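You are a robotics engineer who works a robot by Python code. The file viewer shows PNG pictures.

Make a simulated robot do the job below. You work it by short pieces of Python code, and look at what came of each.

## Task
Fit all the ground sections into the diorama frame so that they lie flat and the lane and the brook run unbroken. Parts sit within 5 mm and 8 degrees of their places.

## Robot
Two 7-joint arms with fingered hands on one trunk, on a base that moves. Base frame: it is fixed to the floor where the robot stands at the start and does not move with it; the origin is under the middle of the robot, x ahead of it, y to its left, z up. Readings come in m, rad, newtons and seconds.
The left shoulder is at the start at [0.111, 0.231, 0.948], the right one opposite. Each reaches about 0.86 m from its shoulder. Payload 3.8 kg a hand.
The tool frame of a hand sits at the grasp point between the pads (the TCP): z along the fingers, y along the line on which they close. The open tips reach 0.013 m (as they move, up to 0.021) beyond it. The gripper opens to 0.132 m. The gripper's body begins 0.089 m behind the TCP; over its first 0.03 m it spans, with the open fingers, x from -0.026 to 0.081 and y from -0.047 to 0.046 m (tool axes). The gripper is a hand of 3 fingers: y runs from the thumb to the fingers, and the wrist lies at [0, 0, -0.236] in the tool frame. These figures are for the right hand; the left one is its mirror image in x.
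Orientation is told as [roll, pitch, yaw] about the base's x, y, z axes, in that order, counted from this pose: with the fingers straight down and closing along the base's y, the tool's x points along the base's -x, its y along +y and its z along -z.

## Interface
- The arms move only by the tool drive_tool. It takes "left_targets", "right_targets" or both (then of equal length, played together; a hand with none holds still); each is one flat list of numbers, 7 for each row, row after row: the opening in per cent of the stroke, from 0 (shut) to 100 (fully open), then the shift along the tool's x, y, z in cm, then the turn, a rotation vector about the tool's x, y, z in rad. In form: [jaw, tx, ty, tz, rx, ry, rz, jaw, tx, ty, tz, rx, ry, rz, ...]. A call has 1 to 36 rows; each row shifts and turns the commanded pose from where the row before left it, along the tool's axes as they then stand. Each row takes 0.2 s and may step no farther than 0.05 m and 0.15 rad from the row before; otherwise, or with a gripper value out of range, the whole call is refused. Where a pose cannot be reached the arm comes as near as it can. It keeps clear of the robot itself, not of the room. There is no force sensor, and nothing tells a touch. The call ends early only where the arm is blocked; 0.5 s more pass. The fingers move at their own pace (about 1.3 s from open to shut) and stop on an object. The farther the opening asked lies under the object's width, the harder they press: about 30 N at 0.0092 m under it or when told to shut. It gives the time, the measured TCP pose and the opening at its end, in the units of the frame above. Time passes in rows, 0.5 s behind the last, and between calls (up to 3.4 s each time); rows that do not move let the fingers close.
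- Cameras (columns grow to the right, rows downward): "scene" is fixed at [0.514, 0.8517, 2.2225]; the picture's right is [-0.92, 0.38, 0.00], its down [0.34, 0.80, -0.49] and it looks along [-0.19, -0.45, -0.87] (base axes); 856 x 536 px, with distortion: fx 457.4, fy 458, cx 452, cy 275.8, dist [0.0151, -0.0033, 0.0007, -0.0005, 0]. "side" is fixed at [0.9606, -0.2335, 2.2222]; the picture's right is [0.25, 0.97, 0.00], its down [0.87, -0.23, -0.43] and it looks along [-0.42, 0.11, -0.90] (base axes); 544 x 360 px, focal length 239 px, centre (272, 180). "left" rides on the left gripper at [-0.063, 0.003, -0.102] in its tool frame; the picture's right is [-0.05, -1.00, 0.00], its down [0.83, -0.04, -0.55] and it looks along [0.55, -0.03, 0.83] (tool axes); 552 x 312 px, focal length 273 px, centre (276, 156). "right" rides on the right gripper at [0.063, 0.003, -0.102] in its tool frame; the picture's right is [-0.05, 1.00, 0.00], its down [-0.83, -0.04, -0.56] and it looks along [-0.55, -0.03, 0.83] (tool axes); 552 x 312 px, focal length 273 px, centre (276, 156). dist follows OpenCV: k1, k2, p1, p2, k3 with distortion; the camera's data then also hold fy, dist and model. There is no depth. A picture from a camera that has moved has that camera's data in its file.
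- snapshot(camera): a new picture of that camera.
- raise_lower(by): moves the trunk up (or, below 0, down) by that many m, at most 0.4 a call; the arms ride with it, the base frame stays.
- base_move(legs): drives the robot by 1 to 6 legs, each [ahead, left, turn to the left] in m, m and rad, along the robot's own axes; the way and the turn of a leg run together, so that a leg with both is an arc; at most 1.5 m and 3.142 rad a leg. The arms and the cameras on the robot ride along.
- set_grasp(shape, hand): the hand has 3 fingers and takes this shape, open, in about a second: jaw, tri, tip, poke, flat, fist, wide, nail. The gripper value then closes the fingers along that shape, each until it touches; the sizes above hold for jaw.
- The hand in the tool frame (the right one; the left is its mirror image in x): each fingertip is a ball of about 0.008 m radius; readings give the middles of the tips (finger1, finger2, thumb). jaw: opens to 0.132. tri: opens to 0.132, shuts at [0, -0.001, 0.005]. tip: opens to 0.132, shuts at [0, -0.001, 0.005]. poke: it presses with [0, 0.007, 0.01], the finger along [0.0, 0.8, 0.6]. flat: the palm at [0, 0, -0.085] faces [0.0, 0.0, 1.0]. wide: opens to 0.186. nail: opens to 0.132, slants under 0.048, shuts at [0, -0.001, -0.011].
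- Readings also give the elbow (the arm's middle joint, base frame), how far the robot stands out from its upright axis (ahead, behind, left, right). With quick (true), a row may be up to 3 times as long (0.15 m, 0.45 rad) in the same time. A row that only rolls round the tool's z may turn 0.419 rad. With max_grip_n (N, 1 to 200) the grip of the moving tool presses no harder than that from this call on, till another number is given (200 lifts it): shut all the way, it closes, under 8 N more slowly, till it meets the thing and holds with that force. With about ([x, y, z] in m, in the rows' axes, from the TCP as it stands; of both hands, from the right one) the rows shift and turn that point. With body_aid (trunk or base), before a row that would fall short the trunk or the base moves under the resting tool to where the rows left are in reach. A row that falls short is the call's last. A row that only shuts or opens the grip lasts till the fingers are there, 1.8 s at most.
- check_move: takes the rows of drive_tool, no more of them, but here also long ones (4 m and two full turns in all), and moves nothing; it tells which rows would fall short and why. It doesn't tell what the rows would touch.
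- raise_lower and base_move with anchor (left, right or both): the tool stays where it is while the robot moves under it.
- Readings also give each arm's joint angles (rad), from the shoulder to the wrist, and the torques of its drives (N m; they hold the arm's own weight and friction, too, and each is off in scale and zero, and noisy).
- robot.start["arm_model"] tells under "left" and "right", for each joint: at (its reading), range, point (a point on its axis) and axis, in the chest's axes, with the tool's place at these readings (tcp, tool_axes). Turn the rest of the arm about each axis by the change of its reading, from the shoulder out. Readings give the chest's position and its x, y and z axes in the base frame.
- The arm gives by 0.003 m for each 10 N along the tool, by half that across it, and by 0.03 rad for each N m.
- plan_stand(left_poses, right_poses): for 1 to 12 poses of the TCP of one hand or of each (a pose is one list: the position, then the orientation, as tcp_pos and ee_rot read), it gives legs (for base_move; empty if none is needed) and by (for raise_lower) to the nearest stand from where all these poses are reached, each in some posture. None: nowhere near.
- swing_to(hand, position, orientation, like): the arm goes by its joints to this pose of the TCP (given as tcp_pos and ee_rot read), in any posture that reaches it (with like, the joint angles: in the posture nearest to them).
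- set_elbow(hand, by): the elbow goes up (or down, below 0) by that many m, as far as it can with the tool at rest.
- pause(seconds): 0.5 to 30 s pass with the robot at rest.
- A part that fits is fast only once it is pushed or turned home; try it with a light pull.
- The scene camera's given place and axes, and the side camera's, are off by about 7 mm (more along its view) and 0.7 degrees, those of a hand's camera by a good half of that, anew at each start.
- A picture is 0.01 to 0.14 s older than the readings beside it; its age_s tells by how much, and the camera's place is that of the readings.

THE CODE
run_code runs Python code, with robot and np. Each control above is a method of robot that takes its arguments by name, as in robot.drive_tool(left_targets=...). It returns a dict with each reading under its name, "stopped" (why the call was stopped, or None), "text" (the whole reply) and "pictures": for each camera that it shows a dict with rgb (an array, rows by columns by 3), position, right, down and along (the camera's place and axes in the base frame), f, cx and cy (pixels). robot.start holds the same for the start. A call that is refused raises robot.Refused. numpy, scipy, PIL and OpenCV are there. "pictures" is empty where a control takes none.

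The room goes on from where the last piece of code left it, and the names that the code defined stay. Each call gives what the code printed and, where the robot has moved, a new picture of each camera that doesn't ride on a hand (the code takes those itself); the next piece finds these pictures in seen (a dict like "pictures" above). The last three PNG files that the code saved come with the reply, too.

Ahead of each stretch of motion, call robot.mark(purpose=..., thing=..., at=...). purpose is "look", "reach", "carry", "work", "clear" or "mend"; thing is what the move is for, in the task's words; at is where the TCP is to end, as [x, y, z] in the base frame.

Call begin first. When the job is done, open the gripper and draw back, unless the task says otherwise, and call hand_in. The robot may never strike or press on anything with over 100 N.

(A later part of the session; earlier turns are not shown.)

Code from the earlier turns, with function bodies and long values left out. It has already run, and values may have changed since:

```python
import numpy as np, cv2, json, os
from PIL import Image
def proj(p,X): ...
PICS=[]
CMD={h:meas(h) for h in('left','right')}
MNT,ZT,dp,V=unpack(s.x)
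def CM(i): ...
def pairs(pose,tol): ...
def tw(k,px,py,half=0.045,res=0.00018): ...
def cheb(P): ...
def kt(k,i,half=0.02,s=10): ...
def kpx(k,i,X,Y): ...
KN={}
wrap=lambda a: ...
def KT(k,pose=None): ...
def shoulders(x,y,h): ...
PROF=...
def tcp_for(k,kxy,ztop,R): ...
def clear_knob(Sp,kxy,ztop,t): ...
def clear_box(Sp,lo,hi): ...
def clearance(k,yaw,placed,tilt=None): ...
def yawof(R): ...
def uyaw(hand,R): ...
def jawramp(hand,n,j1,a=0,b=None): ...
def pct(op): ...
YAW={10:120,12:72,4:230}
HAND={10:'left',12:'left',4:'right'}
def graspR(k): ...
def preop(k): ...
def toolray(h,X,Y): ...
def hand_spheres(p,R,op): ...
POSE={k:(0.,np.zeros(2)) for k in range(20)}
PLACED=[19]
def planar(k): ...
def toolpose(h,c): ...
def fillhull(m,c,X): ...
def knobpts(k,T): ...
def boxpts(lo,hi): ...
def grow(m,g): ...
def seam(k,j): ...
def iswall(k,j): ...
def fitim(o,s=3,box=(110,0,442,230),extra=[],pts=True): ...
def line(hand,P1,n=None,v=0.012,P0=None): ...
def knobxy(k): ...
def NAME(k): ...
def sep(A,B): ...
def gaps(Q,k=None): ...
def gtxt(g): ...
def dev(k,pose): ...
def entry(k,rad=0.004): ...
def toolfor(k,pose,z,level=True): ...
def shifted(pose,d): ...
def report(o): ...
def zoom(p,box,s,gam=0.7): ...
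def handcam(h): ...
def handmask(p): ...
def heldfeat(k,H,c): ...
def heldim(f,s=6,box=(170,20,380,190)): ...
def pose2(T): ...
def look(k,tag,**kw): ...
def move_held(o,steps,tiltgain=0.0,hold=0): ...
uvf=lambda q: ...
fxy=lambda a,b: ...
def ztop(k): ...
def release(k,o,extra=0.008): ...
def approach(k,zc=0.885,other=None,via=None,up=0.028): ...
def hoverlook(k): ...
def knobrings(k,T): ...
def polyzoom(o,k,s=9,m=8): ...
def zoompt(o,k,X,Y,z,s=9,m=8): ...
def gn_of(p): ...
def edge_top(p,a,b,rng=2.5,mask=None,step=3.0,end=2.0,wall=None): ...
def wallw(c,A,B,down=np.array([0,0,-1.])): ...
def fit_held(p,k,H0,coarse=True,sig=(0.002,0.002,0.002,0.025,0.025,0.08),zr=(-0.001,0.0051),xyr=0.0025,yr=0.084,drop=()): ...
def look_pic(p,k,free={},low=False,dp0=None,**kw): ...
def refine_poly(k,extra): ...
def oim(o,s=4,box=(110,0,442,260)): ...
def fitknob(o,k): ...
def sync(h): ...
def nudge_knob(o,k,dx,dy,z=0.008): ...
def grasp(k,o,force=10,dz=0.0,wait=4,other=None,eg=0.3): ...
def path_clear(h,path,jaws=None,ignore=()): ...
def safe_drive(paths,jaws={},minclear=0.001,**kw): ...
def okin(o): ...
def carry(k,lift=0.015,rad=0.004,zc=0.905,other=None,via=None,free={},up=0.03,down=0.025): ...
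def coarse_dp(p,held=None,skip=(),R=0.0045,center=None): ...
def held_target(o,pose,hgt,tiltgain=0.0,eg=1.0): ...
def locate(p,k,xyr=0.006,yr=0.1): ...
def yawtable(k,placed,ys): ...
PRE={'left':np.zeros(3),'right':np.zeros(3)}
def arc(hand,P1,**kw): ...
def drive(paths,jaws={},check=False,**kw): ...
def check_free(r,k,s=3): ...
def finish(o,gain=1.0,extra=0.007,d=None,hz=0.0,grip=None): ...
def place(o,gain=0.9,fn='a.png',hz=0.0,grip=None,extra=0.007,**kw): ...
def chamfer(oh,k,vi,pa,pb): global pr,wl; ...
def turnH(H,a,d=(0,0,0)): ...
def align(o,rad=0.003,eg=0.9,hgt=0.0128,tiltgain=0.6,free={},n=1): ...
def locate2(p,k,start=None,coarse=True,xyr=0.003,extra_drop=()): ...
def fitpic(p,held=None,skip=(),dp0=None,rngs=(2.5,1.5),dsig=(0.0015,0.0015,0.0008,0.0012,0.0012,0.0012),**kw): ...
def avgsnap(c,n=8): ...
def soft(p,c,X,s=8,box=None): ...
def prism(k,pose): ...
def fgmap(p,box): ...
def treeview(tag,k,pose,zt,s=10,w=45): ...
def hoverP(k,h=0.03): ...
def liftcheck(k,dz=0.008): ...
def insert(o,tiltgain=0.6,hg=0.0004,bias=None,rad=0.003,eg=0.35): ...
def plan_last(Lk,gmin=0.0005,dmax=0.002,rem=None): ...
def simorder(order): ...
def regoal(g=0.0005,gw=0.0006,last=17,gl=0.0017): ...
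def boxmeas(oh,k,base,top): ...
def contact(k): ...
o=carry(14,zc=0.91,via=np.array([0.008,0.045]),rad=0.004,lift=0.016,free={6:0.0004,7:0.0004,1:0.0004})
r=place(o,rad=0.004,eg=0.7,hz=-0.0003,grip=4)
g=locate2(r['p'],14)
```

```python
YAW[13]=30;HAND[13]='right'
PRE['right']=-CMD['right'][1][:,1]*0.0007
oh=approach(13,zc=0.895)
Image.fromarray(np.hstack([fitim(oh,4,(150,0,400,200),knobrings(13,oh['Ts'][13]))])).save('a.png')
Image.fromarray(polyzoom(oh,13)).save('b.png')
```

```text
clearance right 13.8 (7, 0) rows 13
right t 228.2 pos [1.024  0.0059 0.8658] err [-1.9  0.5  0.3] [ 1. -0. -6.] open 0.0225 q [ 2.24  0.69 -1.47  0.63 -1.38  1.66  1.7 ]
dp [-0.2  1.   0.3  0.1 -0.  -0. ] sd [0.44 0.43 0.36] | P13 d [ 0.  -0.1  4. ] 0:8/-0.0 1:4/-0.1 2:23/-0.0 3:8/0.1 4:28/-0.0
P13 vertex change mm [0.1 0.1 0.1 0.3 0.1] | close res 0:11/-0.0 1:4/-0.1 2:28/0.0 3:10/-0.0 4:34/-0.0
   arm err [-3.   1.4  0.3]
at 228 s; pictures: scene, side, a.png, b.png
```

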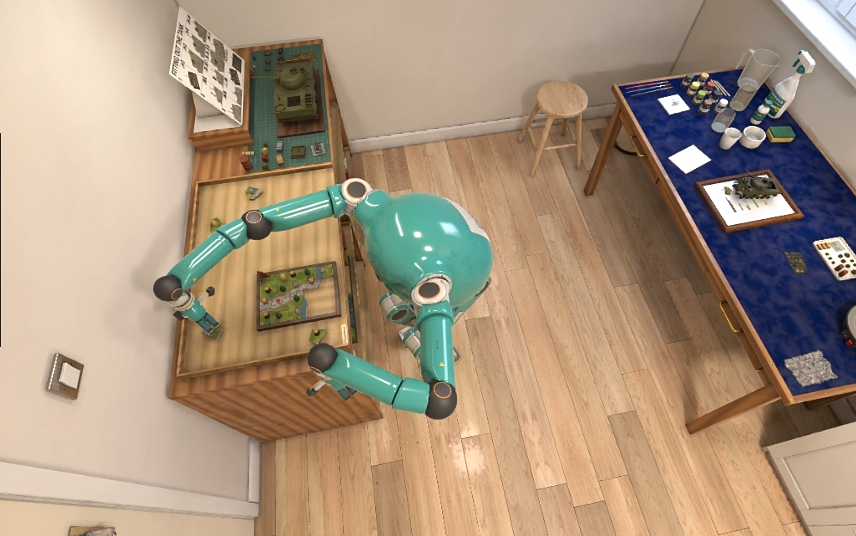

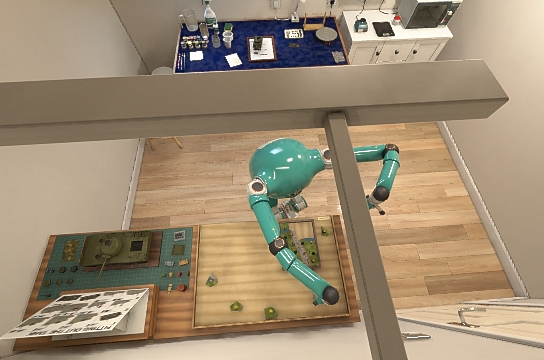

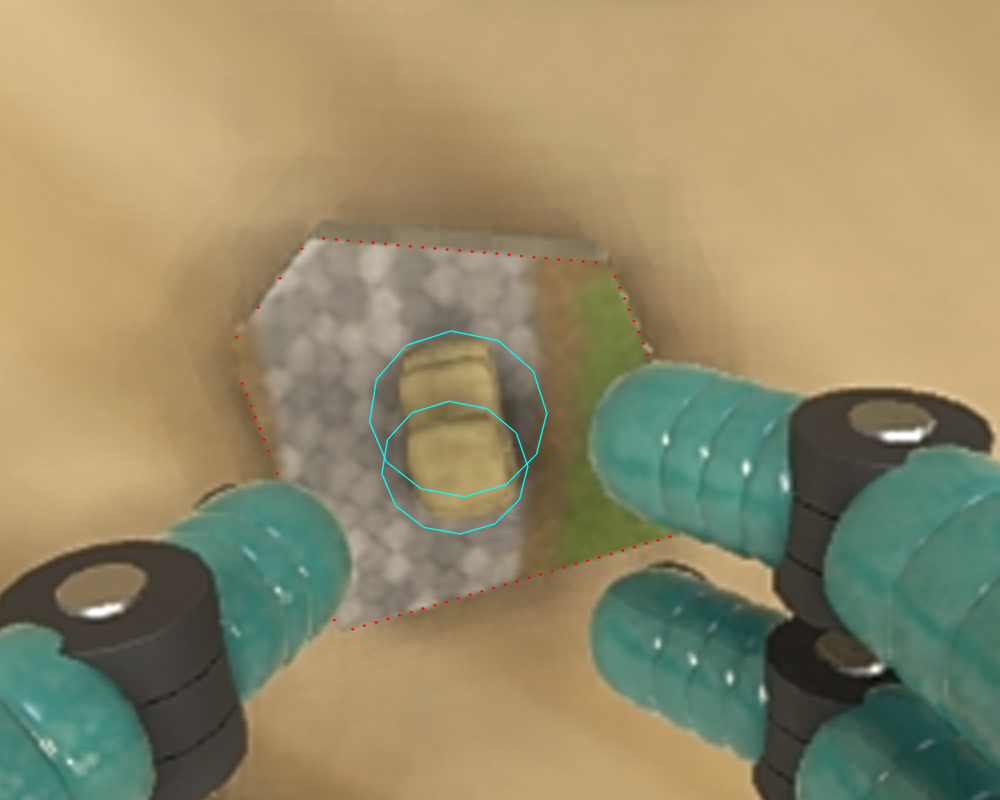

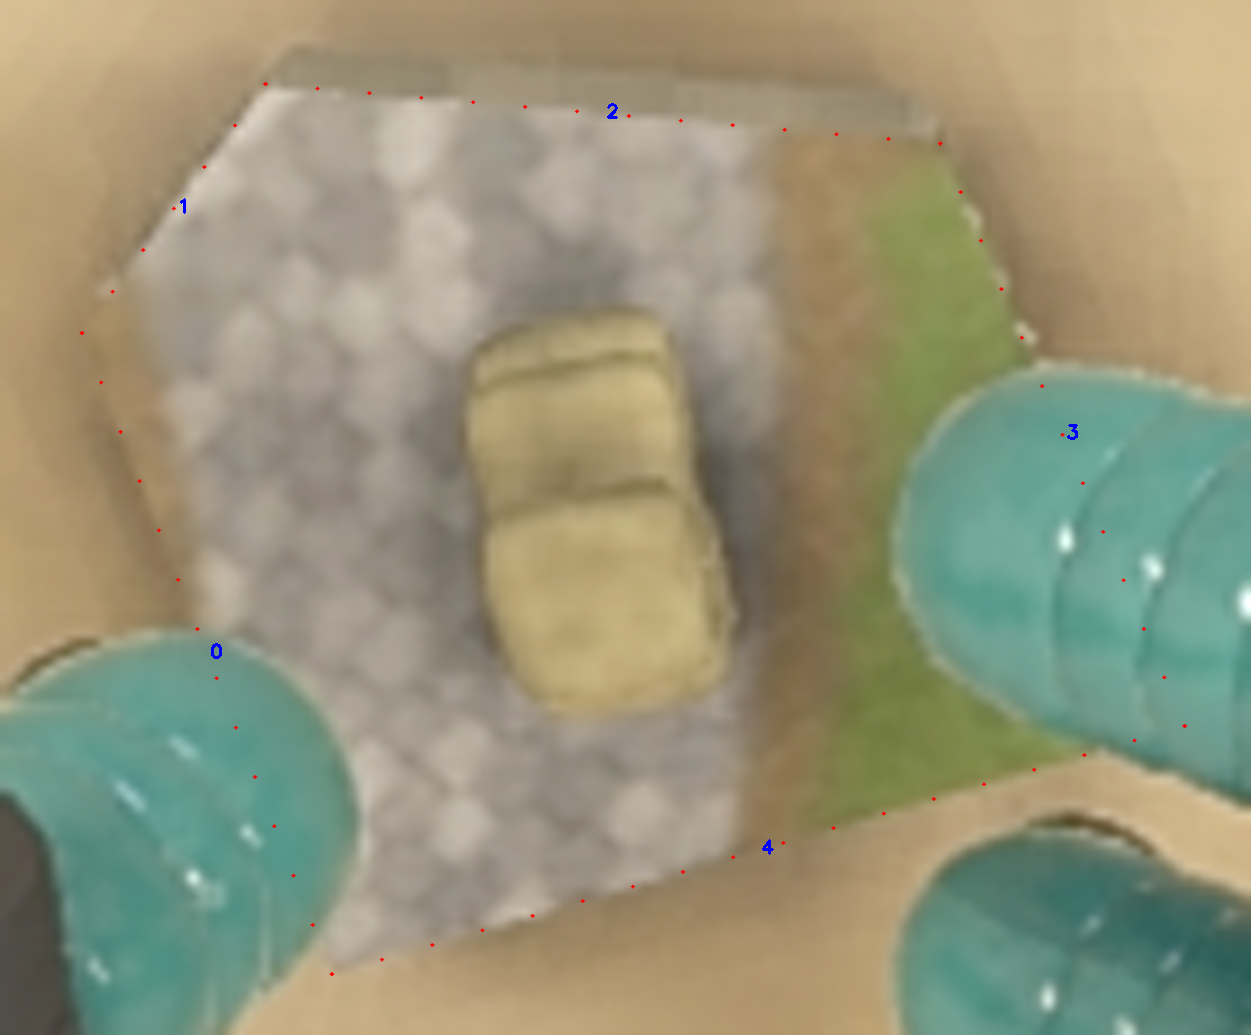

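```python
for z,pts in((0.0135,[(488,530),(690,495),(722,680),(535,720)]),(0.008,[(470,395),(680,358),(738,650),(520,690)])):
    T=np.array([zoompt(oh,13,*q,ZT+z) for q in pts]);e1=(T[1]-T[0]+T[2]-T[3])/2;e2=(T[3]-T[0]+T[2]-T[1])/2
    print(z,((T.mean(0)-KN[13])*1000).round(1),np.linalg.norm(e1).round(4),np.linalg.norm(e2).round(4),np.mod([np.degrees(np.arctan2(e2[1],e2[0])),np.degrees(np.arctan2(e1[1],e1[0]))-90],360).round(1))
ims=[]
for p in PICS:
    if p['cam'] in('left','right') and 'fit' in p or p['id']<10 and p['cam'] in('left','right'):
        c=p['fit']['c'] if 'fit' in p else CM(p['id']);X=np.r_[KN[13],ZT+0.007];d=X-c['position']
        if d@c['along']<0.05:continue
        u,v=proj(c,X)
        if 15<u<537 and 15<v<297 and np.linalg.norm(d)<0.33:
            w=int(0.02*273/(d@c['along']));big=np.pad(p['rgb'],((60,60),(60,60),(0,0)));im=cv2.resize(big[int(v)-w+60:int(v)+w+60,int(u)-w+60:int(u)+w+60],(400,400),interpolation=cv2.INTER_CUBIC)
            cv2.putText(im,'%s %d'%(p.get('tag',''),np.degrees(np.arccos(-d[2]/np.linalg.norm(d)))),(5,20),0,0.6,(255,0,0),2);ims.append(im)
print(len(ims));ims=ims[:12];ims+=[ims[0]*0]*(-len(ims)%4)
Image.fromarray(np.vstack([np.hstack(ims[i:i+4]) for i in range(0,len(ims),4)])).save('c.png')
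```

```text
0.0135 [0.8 1.4] 0.0111 0.0117 [36.7 38.8]
0.008 [-1.1 -0. ] 0.0125 0.0183 [35.4 37.8]
6
at 228 s; pictures: c.png
```

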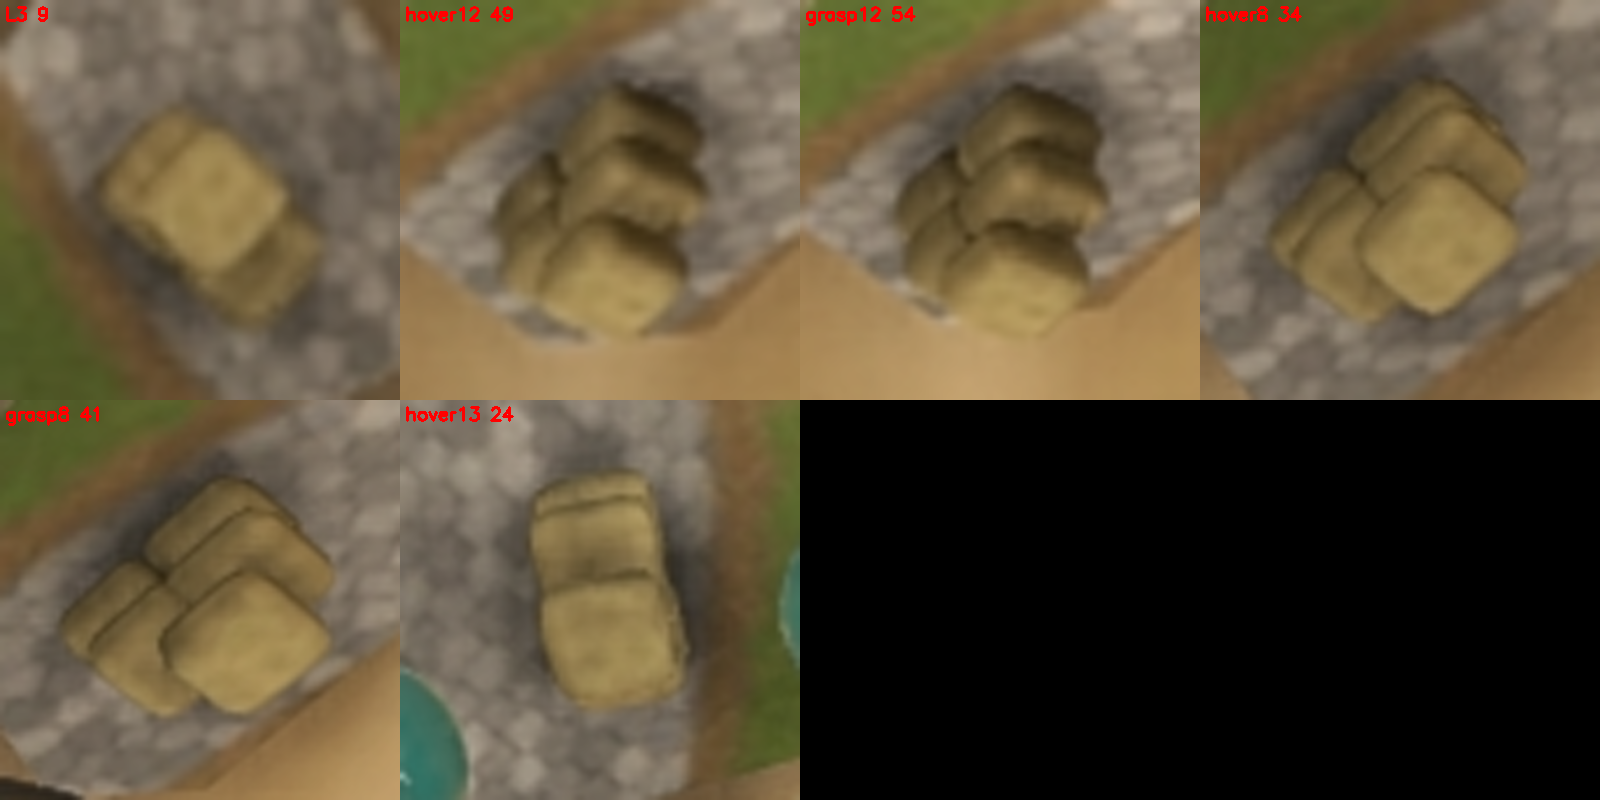

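```python
KN[13]=KN[13]+[-0.0002,0.0005];YAW[13]=37
f=grasp(13,oh,dz=0.0009,wait=6,eg=0.5)
Image.fromarray(heldim(f,4,(150,0,400,200))).save('a.png')
```

```text
clearance right 54.0 ('tray', 3) rows 11
right t 230.9 pos [1.0271 0.004  0.8354] err [-0.  -1.  -0.6] [ 2.  3. -6.] open 0.0061 q [ 2.2   0.69 -1.47  0.64 -1.39  1.61  1.57]
tips [[0.0112, 0.0123, 0.006], [-0.0122, 0.0123, 0.0043], [0.0005, -0.0114, 0.004]]
held d [  1.3  -1.1  -0.2   0.3   0.7 -25.8] sd [ 0.1  0.2  0.4 18.1  9.4 10.2] t1:5/-0.1 t2:35/-0.0 b2:33/0.5 t3:4/-0.0 t4:20/-0.0
tool-target mm [-0.  -1.6 -0.4] arm err [-1.5 -0.9  0.1] knob in tool [ 0.4 -0.2 15.1] expected open 0.0111
at 231 s; pictures: scene, side, a.png
```

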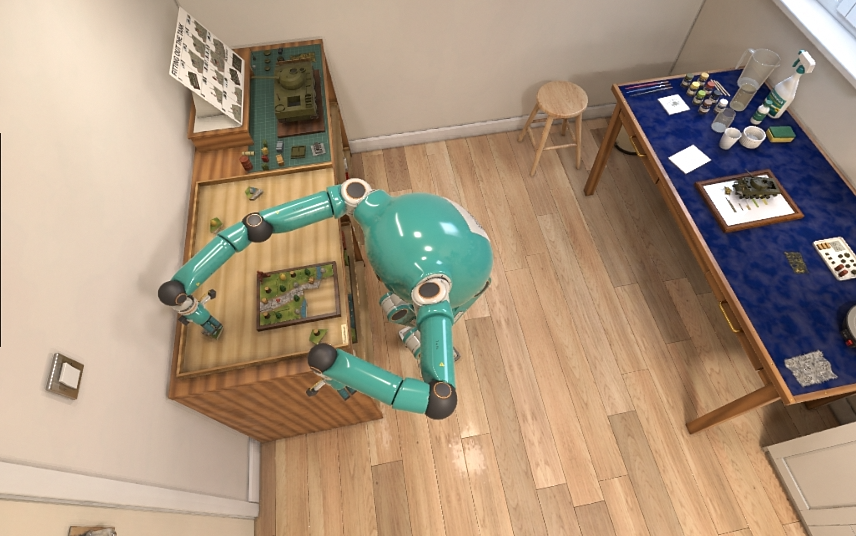

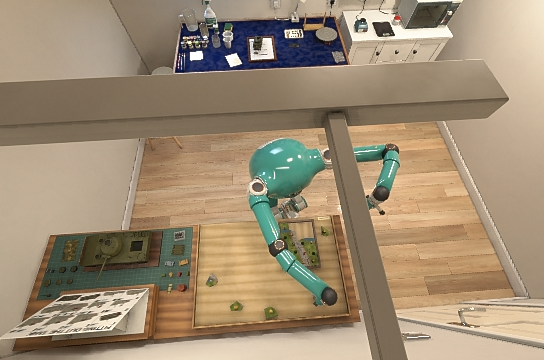

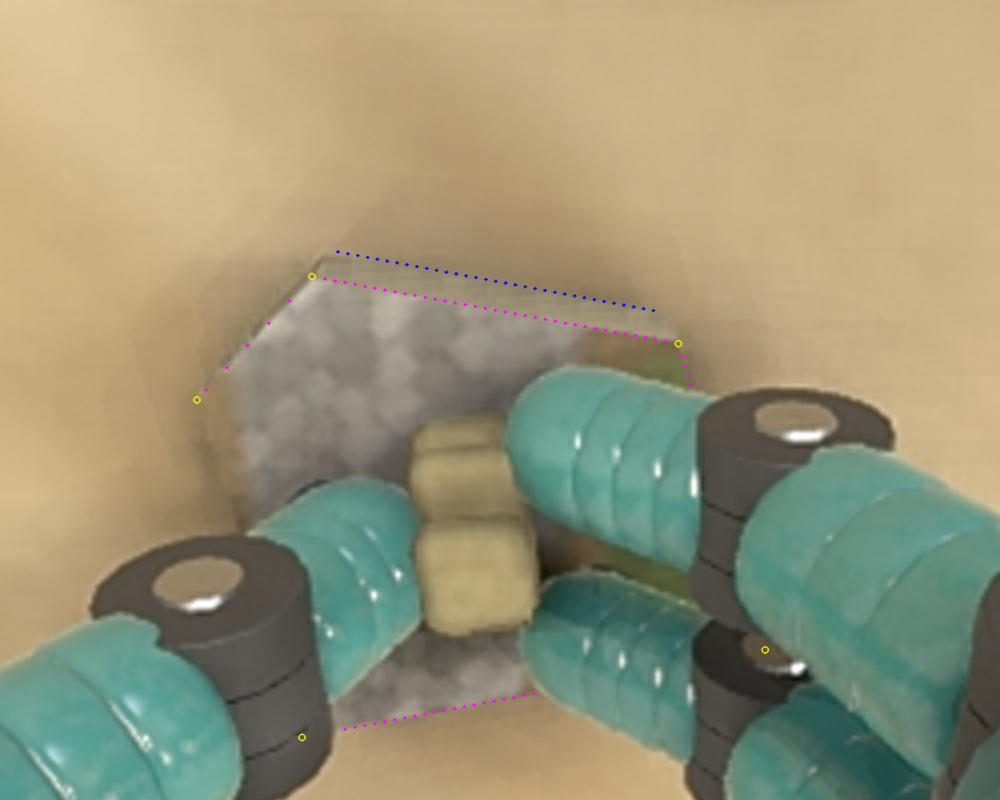

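```python
o=carry(13,zc=0.905,rad=0.005,lift=0.016,free={14:0.0004,1:0.0004})
Image.fromarray(oim(o,3,(60,0,500,312))).save('a.png')
```

```text
goal dev [-0.5 -1.1 -0.2] gaps 1:0.8 14:0.5 near:0.7 | entry [0.9 4.9] 1:5.5 14:1.6 near:1.5
   clearance right 16.9 (14, 19) rows 20
right t 235.2 pos [ 0.6433 -0.0127  0.8591] err [ 0.7 -0.1 -0.6] [-0. -1.  0.] open 0.0064 q [ 2.24  1.15 -1.22  2.44 -1.23  1.54  0.81]
held d [ 1.300e+00  1.000e-01 -6.000e-01 -8.000e+00  5.100e+00 -1.235e+02] sd [ 0.2  0.2  0.5 17.8  9.6 10.9] t0:13/0.1 t1:5/-0.6 t2:36/0.1 b2:33/0.8 t3:7/-0.1 t4:19/-0.0
dp [-0.1  0.7 -1.3  0.2 -0.1 -0.2] sd [0.37 0.25 0.18] | P1 d [0.  0.1 1.1] 4:6/-0.0 | P14 d [ 0.1  0.3 -2.7] 0:19/-0.0 1:17/-0.1
   vs goal u,v 1.5 4.6 th 7.1; height 16.4; tilt [-0.5  0.5] gaps 1:2.3 14:-0.7 near:-1.2 | arm err [-0.6  0.6 -0.3] [-2. -6.  1.]
at 235 s; pictures: scene, side, a.png
```

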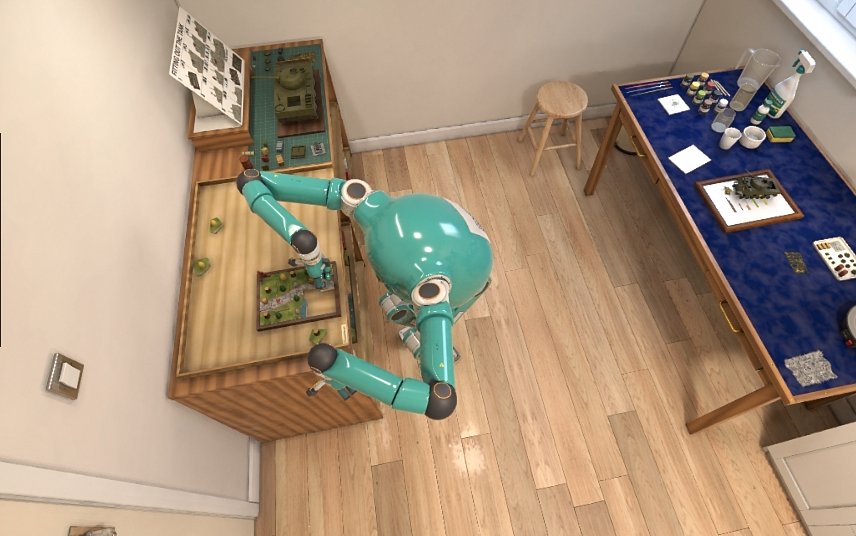

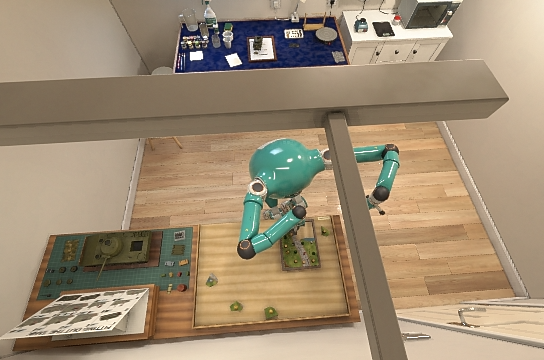

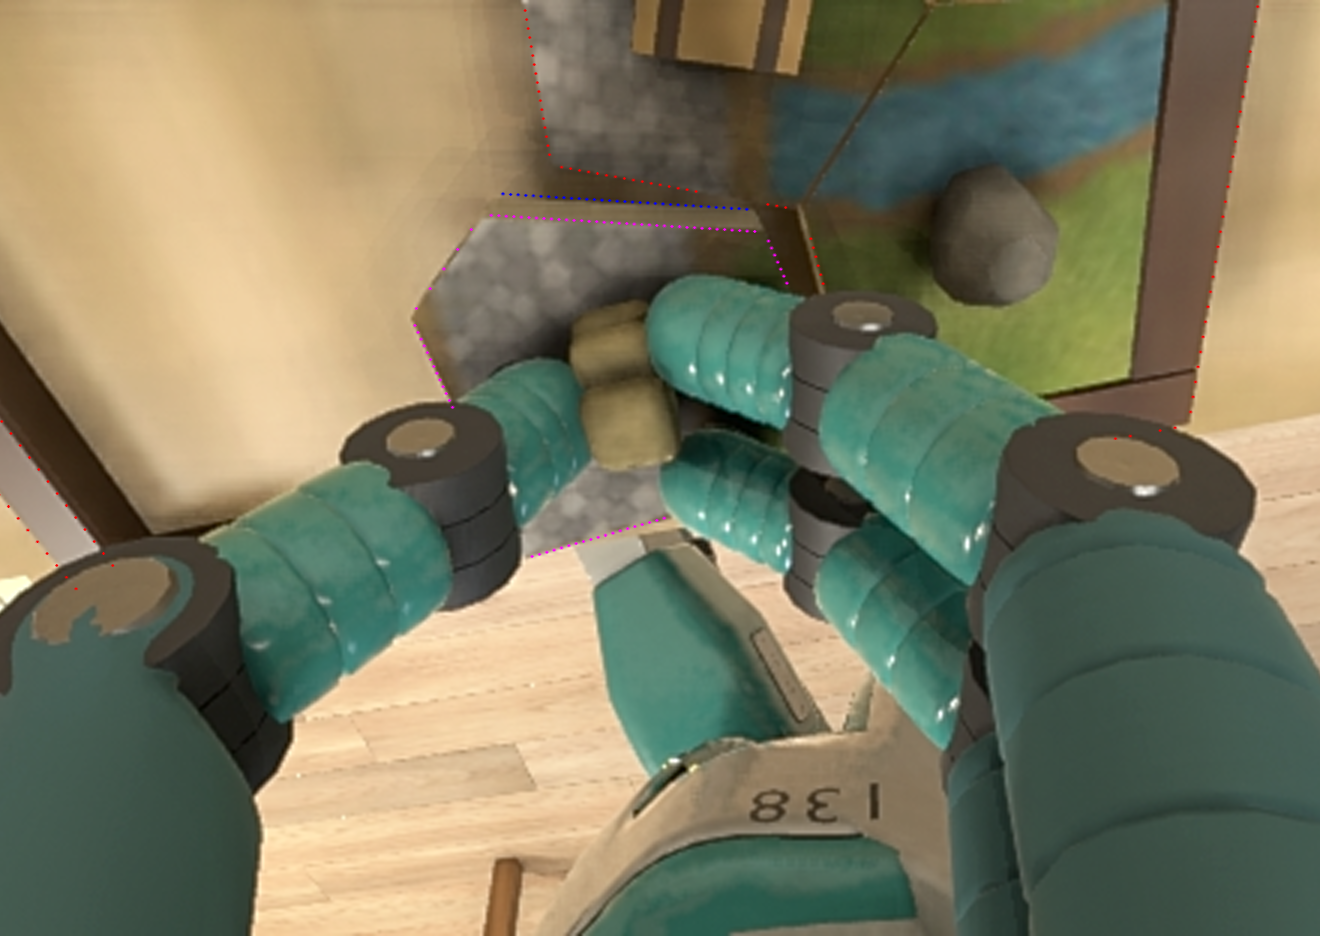

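```python
o=align(o,rad=0.0055,eg=0.7,hgt=0.0136,n=3,free={14:0.0003,1:0.0003})
Image.fromarray(oim(o,3,(60,0,500,312))).save('a.png')
```

```text
right t 236.1 pos [ 0.6427 -0.0126  0.8575] err [ 0.7 -0.5  0.8] [-3.  1.  3.] open 0.0064 q [ 2.23  1.15 -1.23  2.44 -1.24  1.53  0.92]
held d [ -0.1   0.1   0.2   4.3   2.6 -10.1] sd [ 0.1  0.2  0.4 14.7  8.8  9.5] t0:12/0.0 t1:5/-0.6 t2:36/0.0 b2:33/0.8 t3:9/0.0 t4:18/0.0
dp [-1.2 -0.2 -0.8  0.   0.2 -0.4] sd [0.23 0.21 0.15] | P1 d [0.  0.1 0.3] 4:13/-0.0 | P14 d [-0.1  0.  -0.2] 0:26/-0.1 1:18/0.0
   vs goal u,v 0.9 4.7 th 0.7; height 13.5; tilt [-0.1  0.1] gaps 1:5.3 14:1.6 near:1.3 | arm err [-0.3  0.3  0.1] [-3. -0.  2.]
at 236 s; pictures: scene, side, a.png
```

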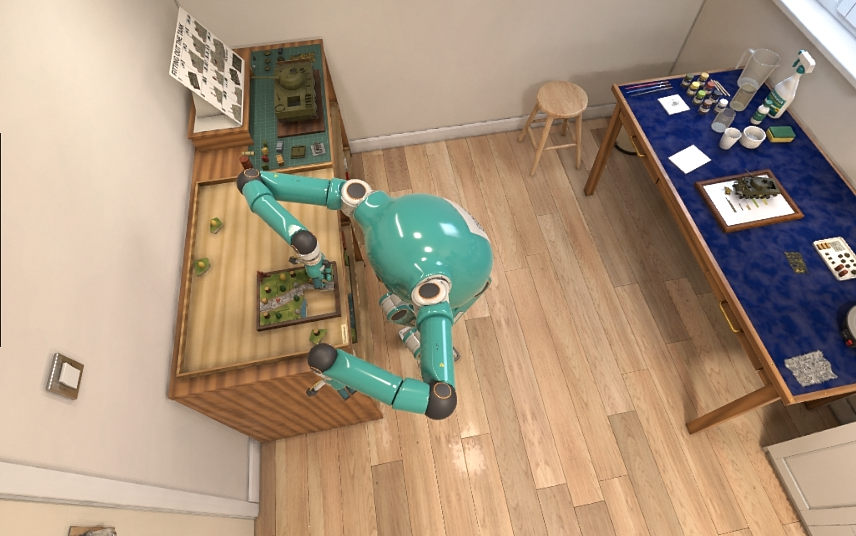

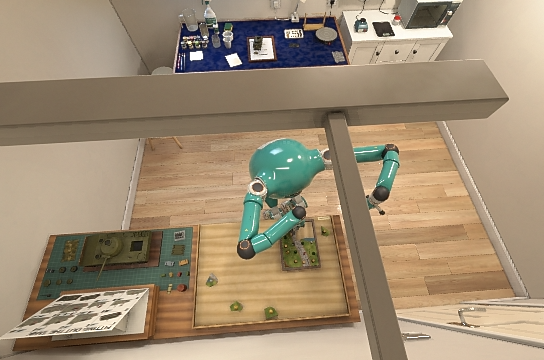

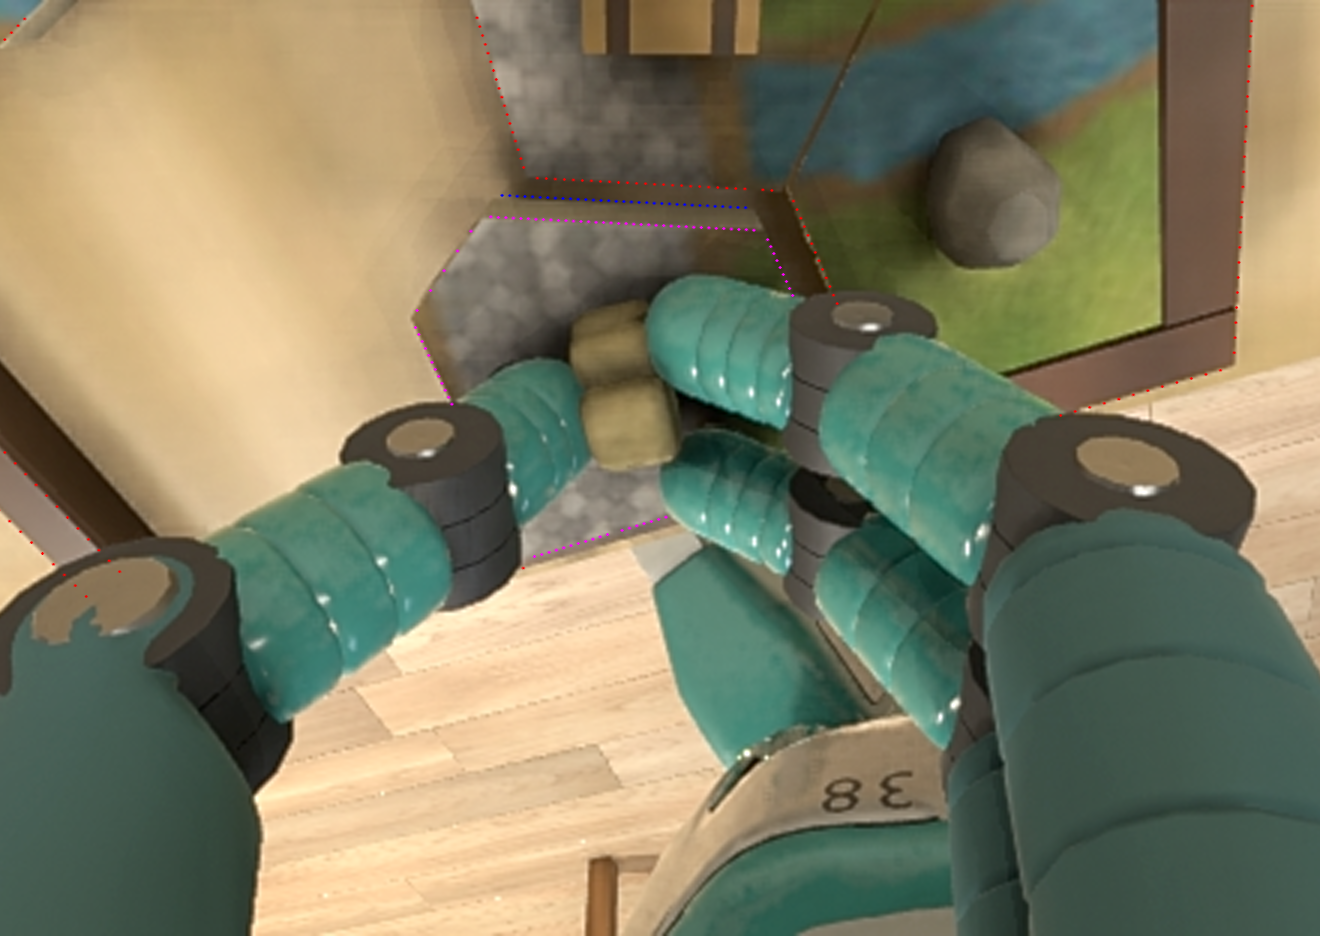

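```python
r=place(o,rad=0.0055,eg=0.8,hz=-0.0003,grip=4,extra=0.008)
g=locate2(r['p'],13);POSE[13]=g['pose']
```

```text
entry gaps 1:5.9 14:1.8 near:1.6 goal gaps 1:0.7 14:0.5 near:0.6
right t 237.5 pos [ 0.6408 -0.0166  0.8447] err [0.7 0.2 1.2] [ 5. -7.  0.] open 0.0064 q [ 2.2   1.16 -1.24  2.48 -1.28  1.51  0.95]
held d [ 0.2 -0.   0.  -0.7  1.   4.5] sd [ 0.3  0.2  0.4  9.4  9.8 14.3] t0:12/0.0 t1:5/0.0
dp [-1.  -0.2 -1.  -0.3  0.2 -0.3] sd [0.27 0.2  0.15]
   vs goal u,v 0.1 0.9 th -0.5; height 0.5; tilt [-0.4 -0.4] gaps 1:1.5 14:0.5 near:0.9 | arm err [-0.2  1.3  0.3] [ 5. -5. -2.]
open 0.023 dp [-0.8 -0.2 -0.8  0.   0.1 -0.2] sd [0.24 0.21 0.15] | P13 d [ 0.2  0.2 -5.4] 0:13/-0.0 1:4/0.0
   placed: dev [-0.4 -0.6 -0.5] gaps 1:0.9 14:0.3 near:1.0
held d [ 0.  -0.   0.   0.   0.   0.8] sd [0.2 0.2 0.3 3.  3.  7.1] t0:16/-0.0 t1:5/0.1
   dev [-0.4 -0.6 -0.5] 1:0.9 14:0.3 near:1.0
at 239 s; pictures: scene, side, a.png
```

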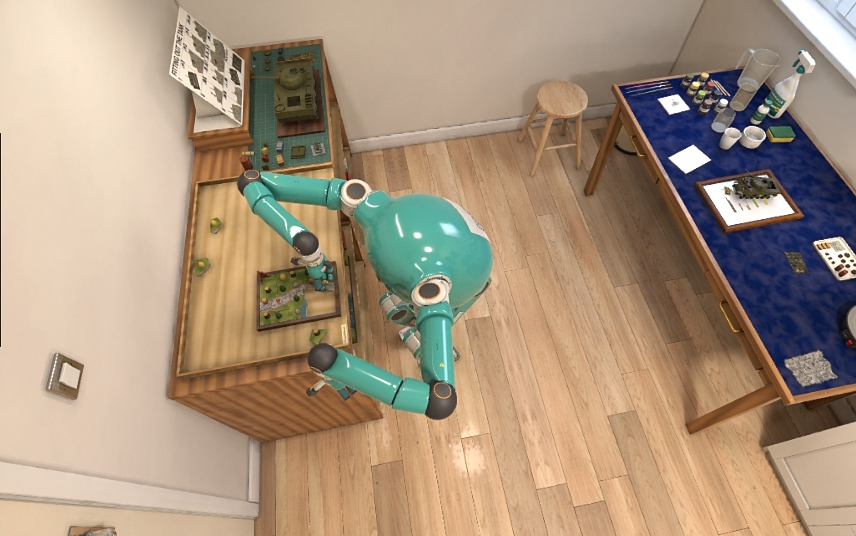

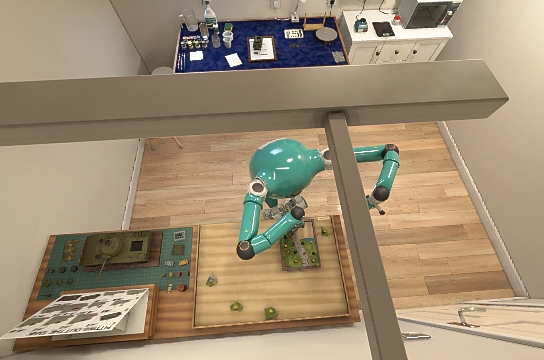

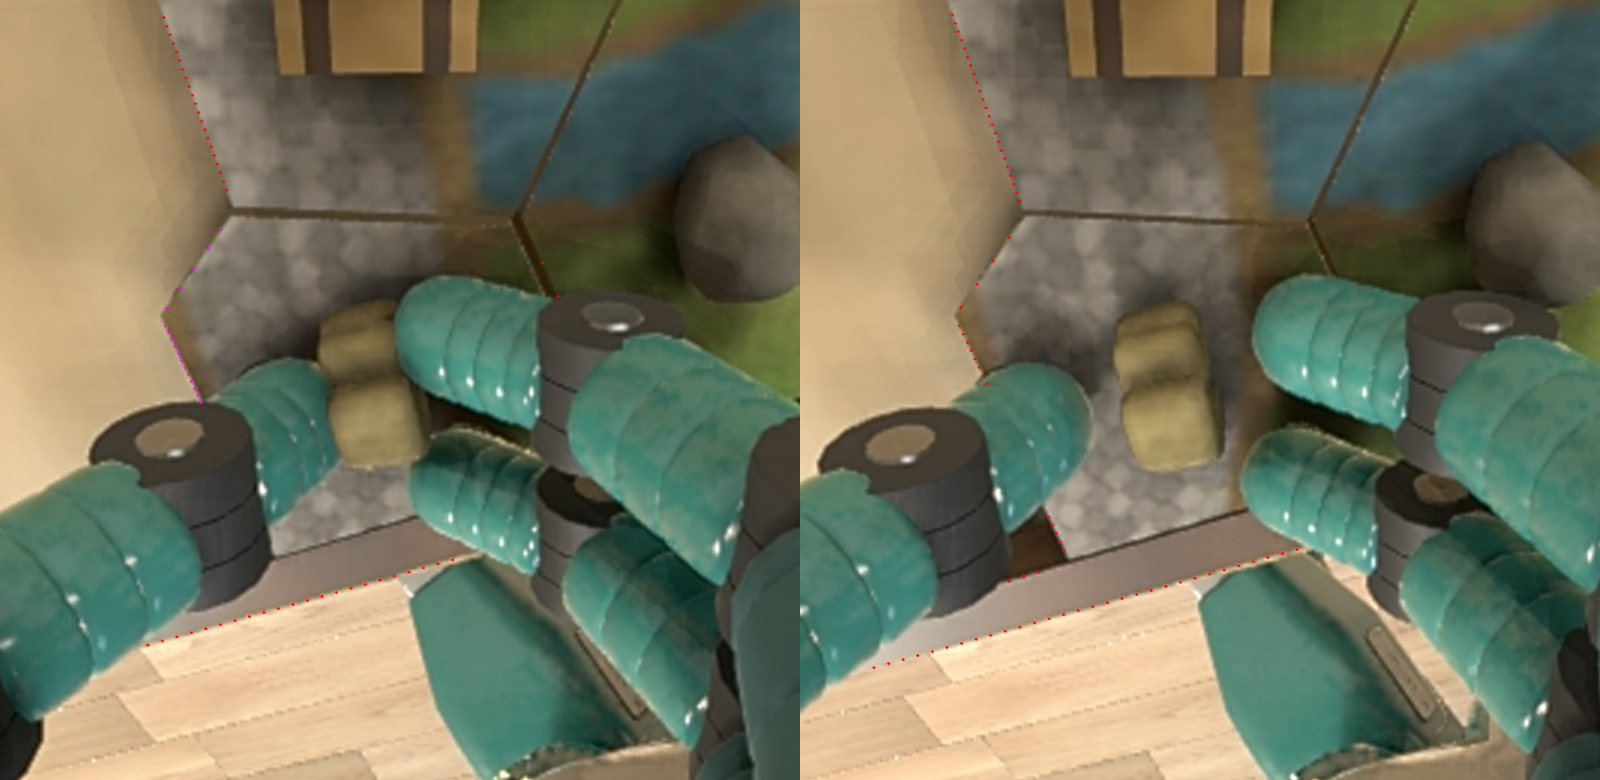

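```python
YAW[3]=80;HAND[3]='right'
oh=approach(3,zc=0.892)
Image.fromarray(np.hstack([fitim(oh,4,(150,0,400,200),knobrings(3,oh['Ts'][3]))])).save('a.png')
Image.fromarray(polyzoom(oh,3)).save('b.png')
```

```text
clearance right 7.4 (1, 0) rows 17
right t 243.2 pos [ 0.8124 -0.5299  0.8638] err [-0.7 -1.1 -1.7] [ 4.  0. -4.] open 0.0237 q [ 1.88  2.14 -1.46  1.43 -1.24  1.52  0.13]
dp [-0.  -0.1 -0.7 -0.5  0.5 -0.7] sd [0.4  0.41 0.32] | P3 d [ 0.1 -0.4  1.2] 0:17/-0.1 1:37/0.0 3:12/0.1 4:8/-0.1 5:23/0.2
P3 vertex change mm [0.1 0.1 0.2 0.  0.1 0. ] | close res 0:20/-0.1 1:45/0.0 2:2/-0.0 3:14/0.0 4:10/-0.1 5:28/0.1
   arm err [-1.1 -2.2 -1.4]
at 243 s; pictures: scene, side, a.png, b.png
```

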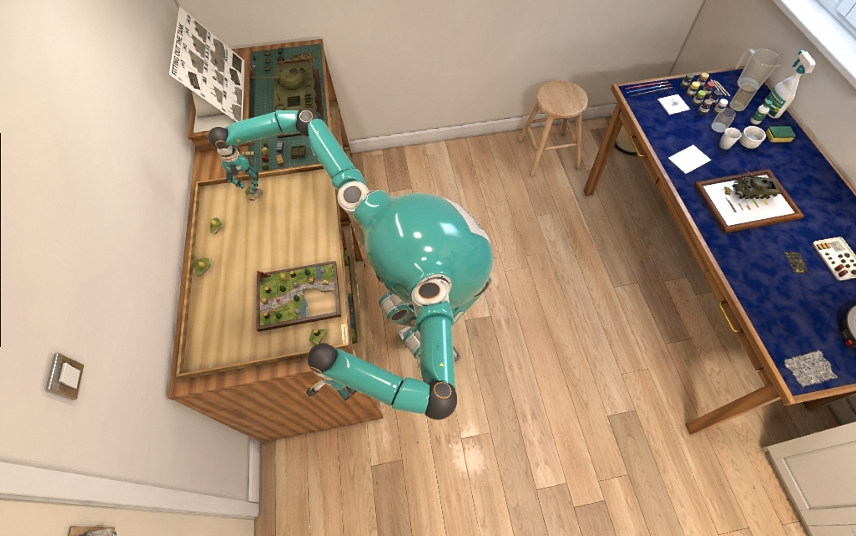

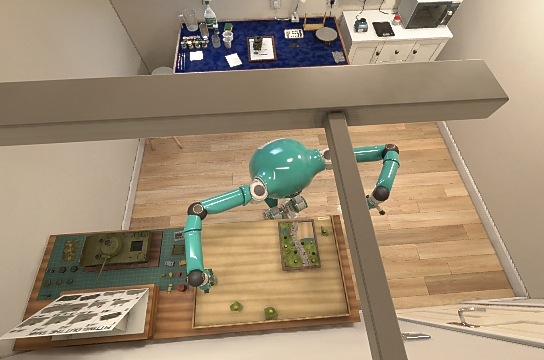

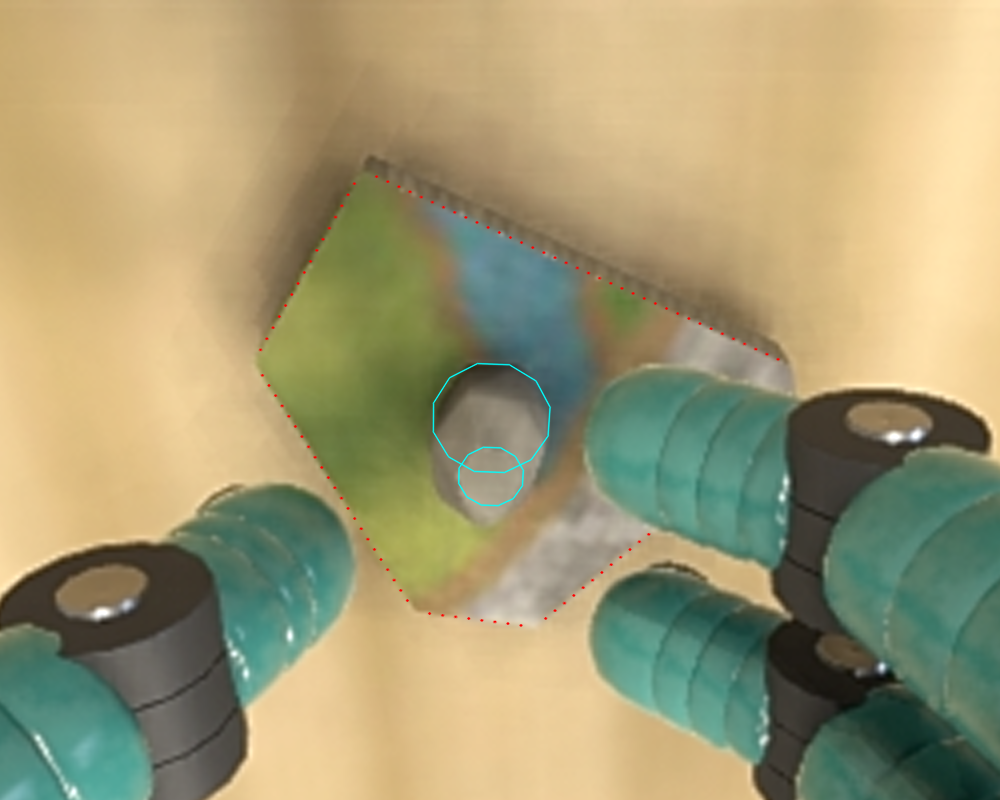

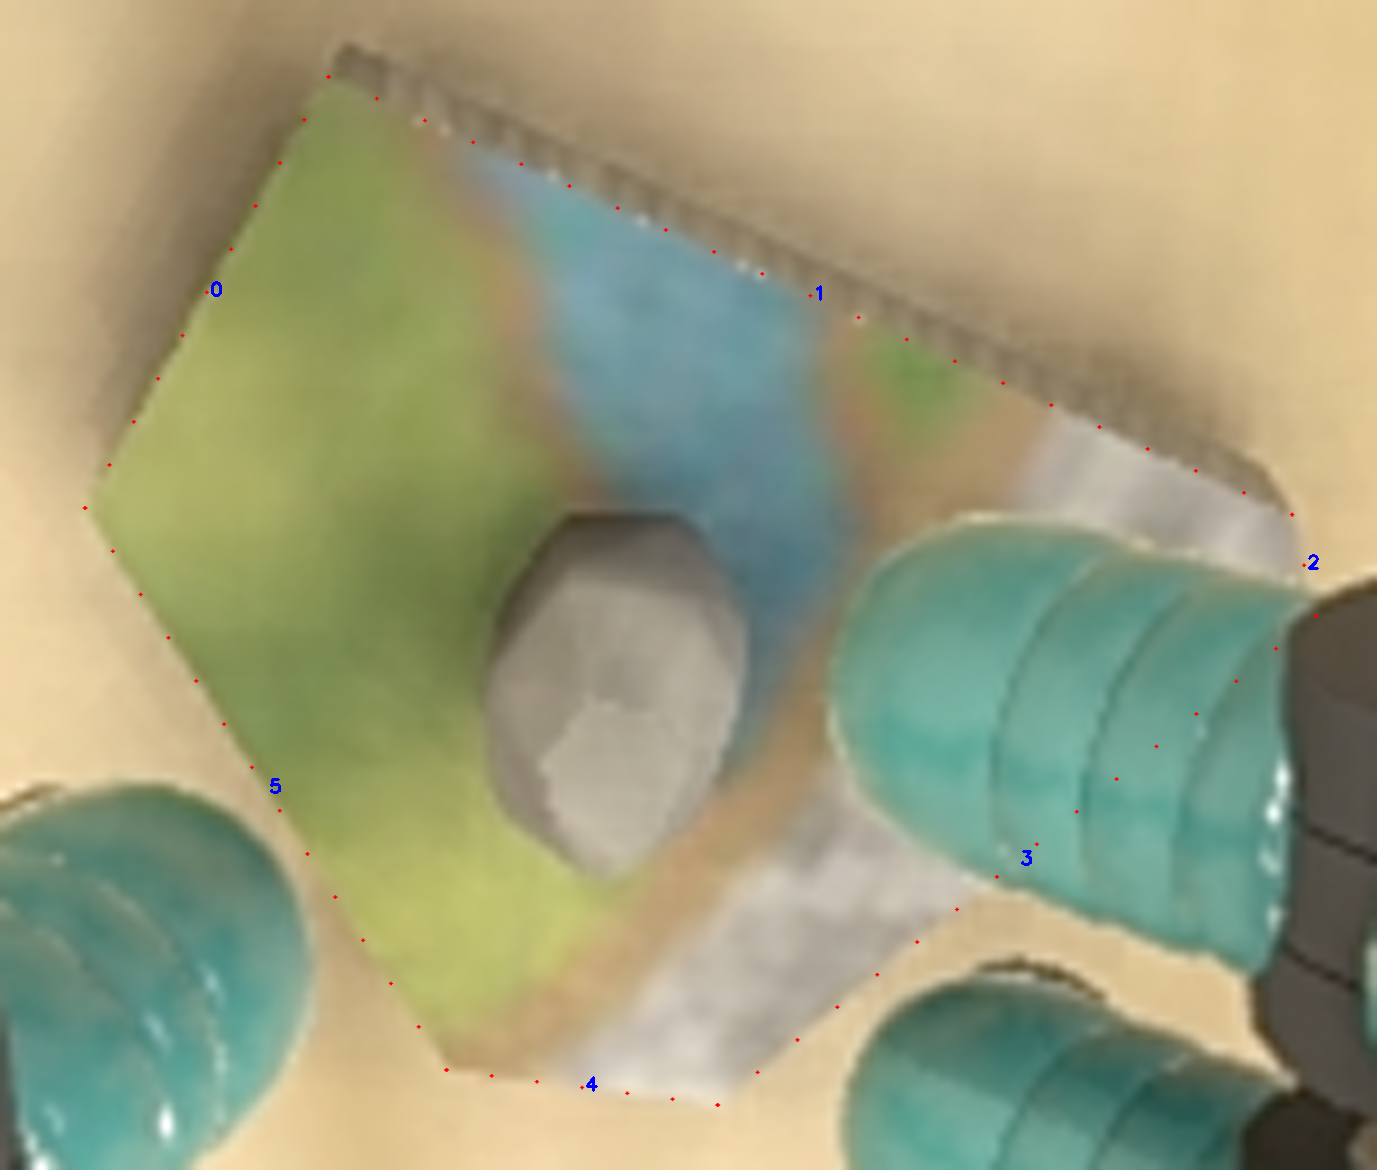

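```python
nudge_knob(oh,3,-0.4,1.2,0.008)
f=grasp(3,oh,dz=0.002,wait=6,eg=0.5)
Image.fromarray(heldim(f,4,(150,0,400,200))).save('a.png')
```

```text
clearance right 148.4 ('tray', 3) rows 11
right t 246.8 pos [ 0.8148 -0.5277  0.8365] err [ 0.6  0.1 -1.5] [ 4.  0. -4.] open 0.0051 q [ 1.91  2.13 -1.57  1.46 -1.24  1.45  0.14]
tips [[0.0124, 0.0113, 0.0048], [-0.0134, 0.0085, 0.0049], [0.0001, -0.0122, 0.0043]]
held d [ -0.5  -1.2   0.1  -6.   -1.8 -79.8] sd [ 0.2  0.2  0.6 12.2 11.1  6. ] t0:24/-0.1 t1:56/-0.0 b1:45/0.4 t4:10/-0.0 t5:16/0.1
tool-target mm [ 0.6  1.5 -1.3] arm err [ 0.   0.4 -1.7] knob in tool [ 1.1  1.4 15.6] expected open 0.0099
at 247 s; pictures: scene, side, a.png
```

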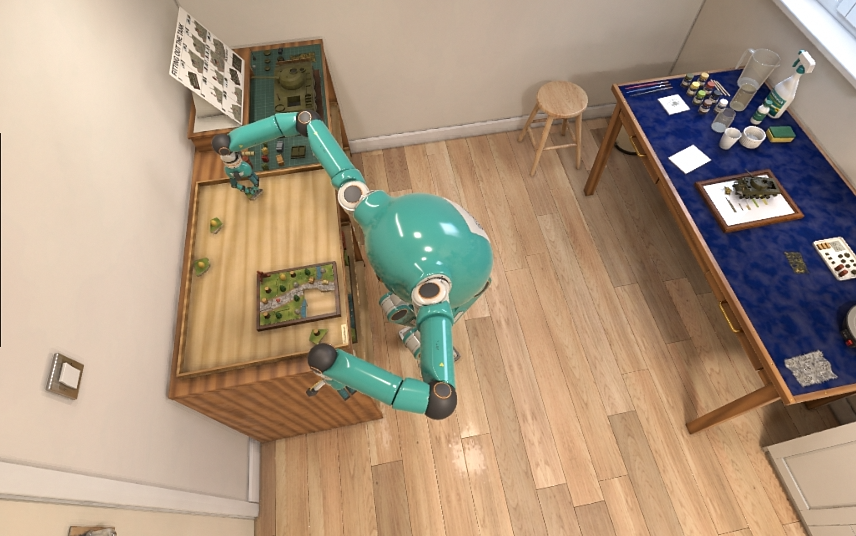

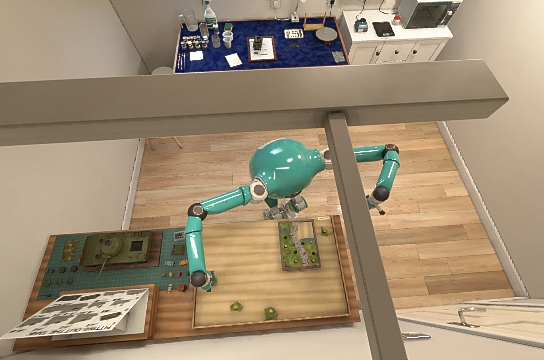

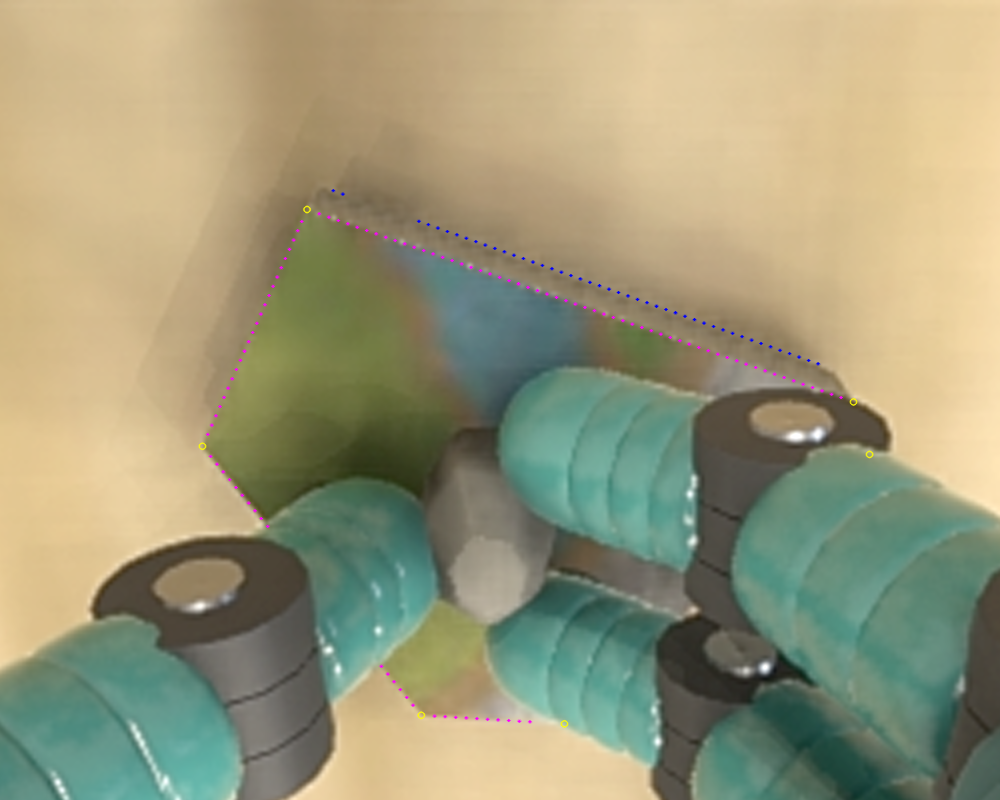

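```python
o=carry(3,zc=0.908,rad=0.007,lift=0.016,free={2:0.0005,14:0.0004,13:0.0004})
Image.fromarray(oim(o,3,(60,0,500,312))).save('a.png')
```

```text
goal dev [ 0.1  0.2 -0.7] gaps 0:6.2 6:0.6 2:0.4 14:0.4 13:1.1 | entry [-3.   6.3] 0:6.1 6:6.9 2:1.8 14:6.4 13:1.8
   clearance right 19.1 (2, 20) rows 21
right t 251.3 pos [0.6937 0.0182 0.8623] err [-1.   0.9  2.1] [-3.  3.  2.] open 0.0044 q [ 2.21  1.08 -1.24  2.23 -1.28  1.59 -0.14]
held d [  0.2  -0.4   0.   22.4  -3.  -36.5] sd [ 0.2  0.3  0.9 13.8 15.   6.1] t0:24/0.1 t1:56/-0.1 b1:52/0.3 t4:8/0.1 t5:16/-0.1
dp [ 0.5  0.7  0.1 -0.  -0.3 -0.2] sd [0.23 0.23 0.19] | P2 d [-0.4 -0.  -3.4] 4:41/-0.1 | P13 d [-0.  -0.1  1.6] 0:11/0.0 | P14 d [0.  0.1 1.9] 1:2/-0.0
   vs goal u,v -5.2 7.9 th 2.1; height 17.1; tilt [ 0.7 -0.7] gaps 0:8.8 6:9.4 2:2.0 14:7.6 13:1.1 | arm err [-1.8  1.2  1.1] [-3.  2. -0.]
at 251 s; pictures: scene, side, a.png
```

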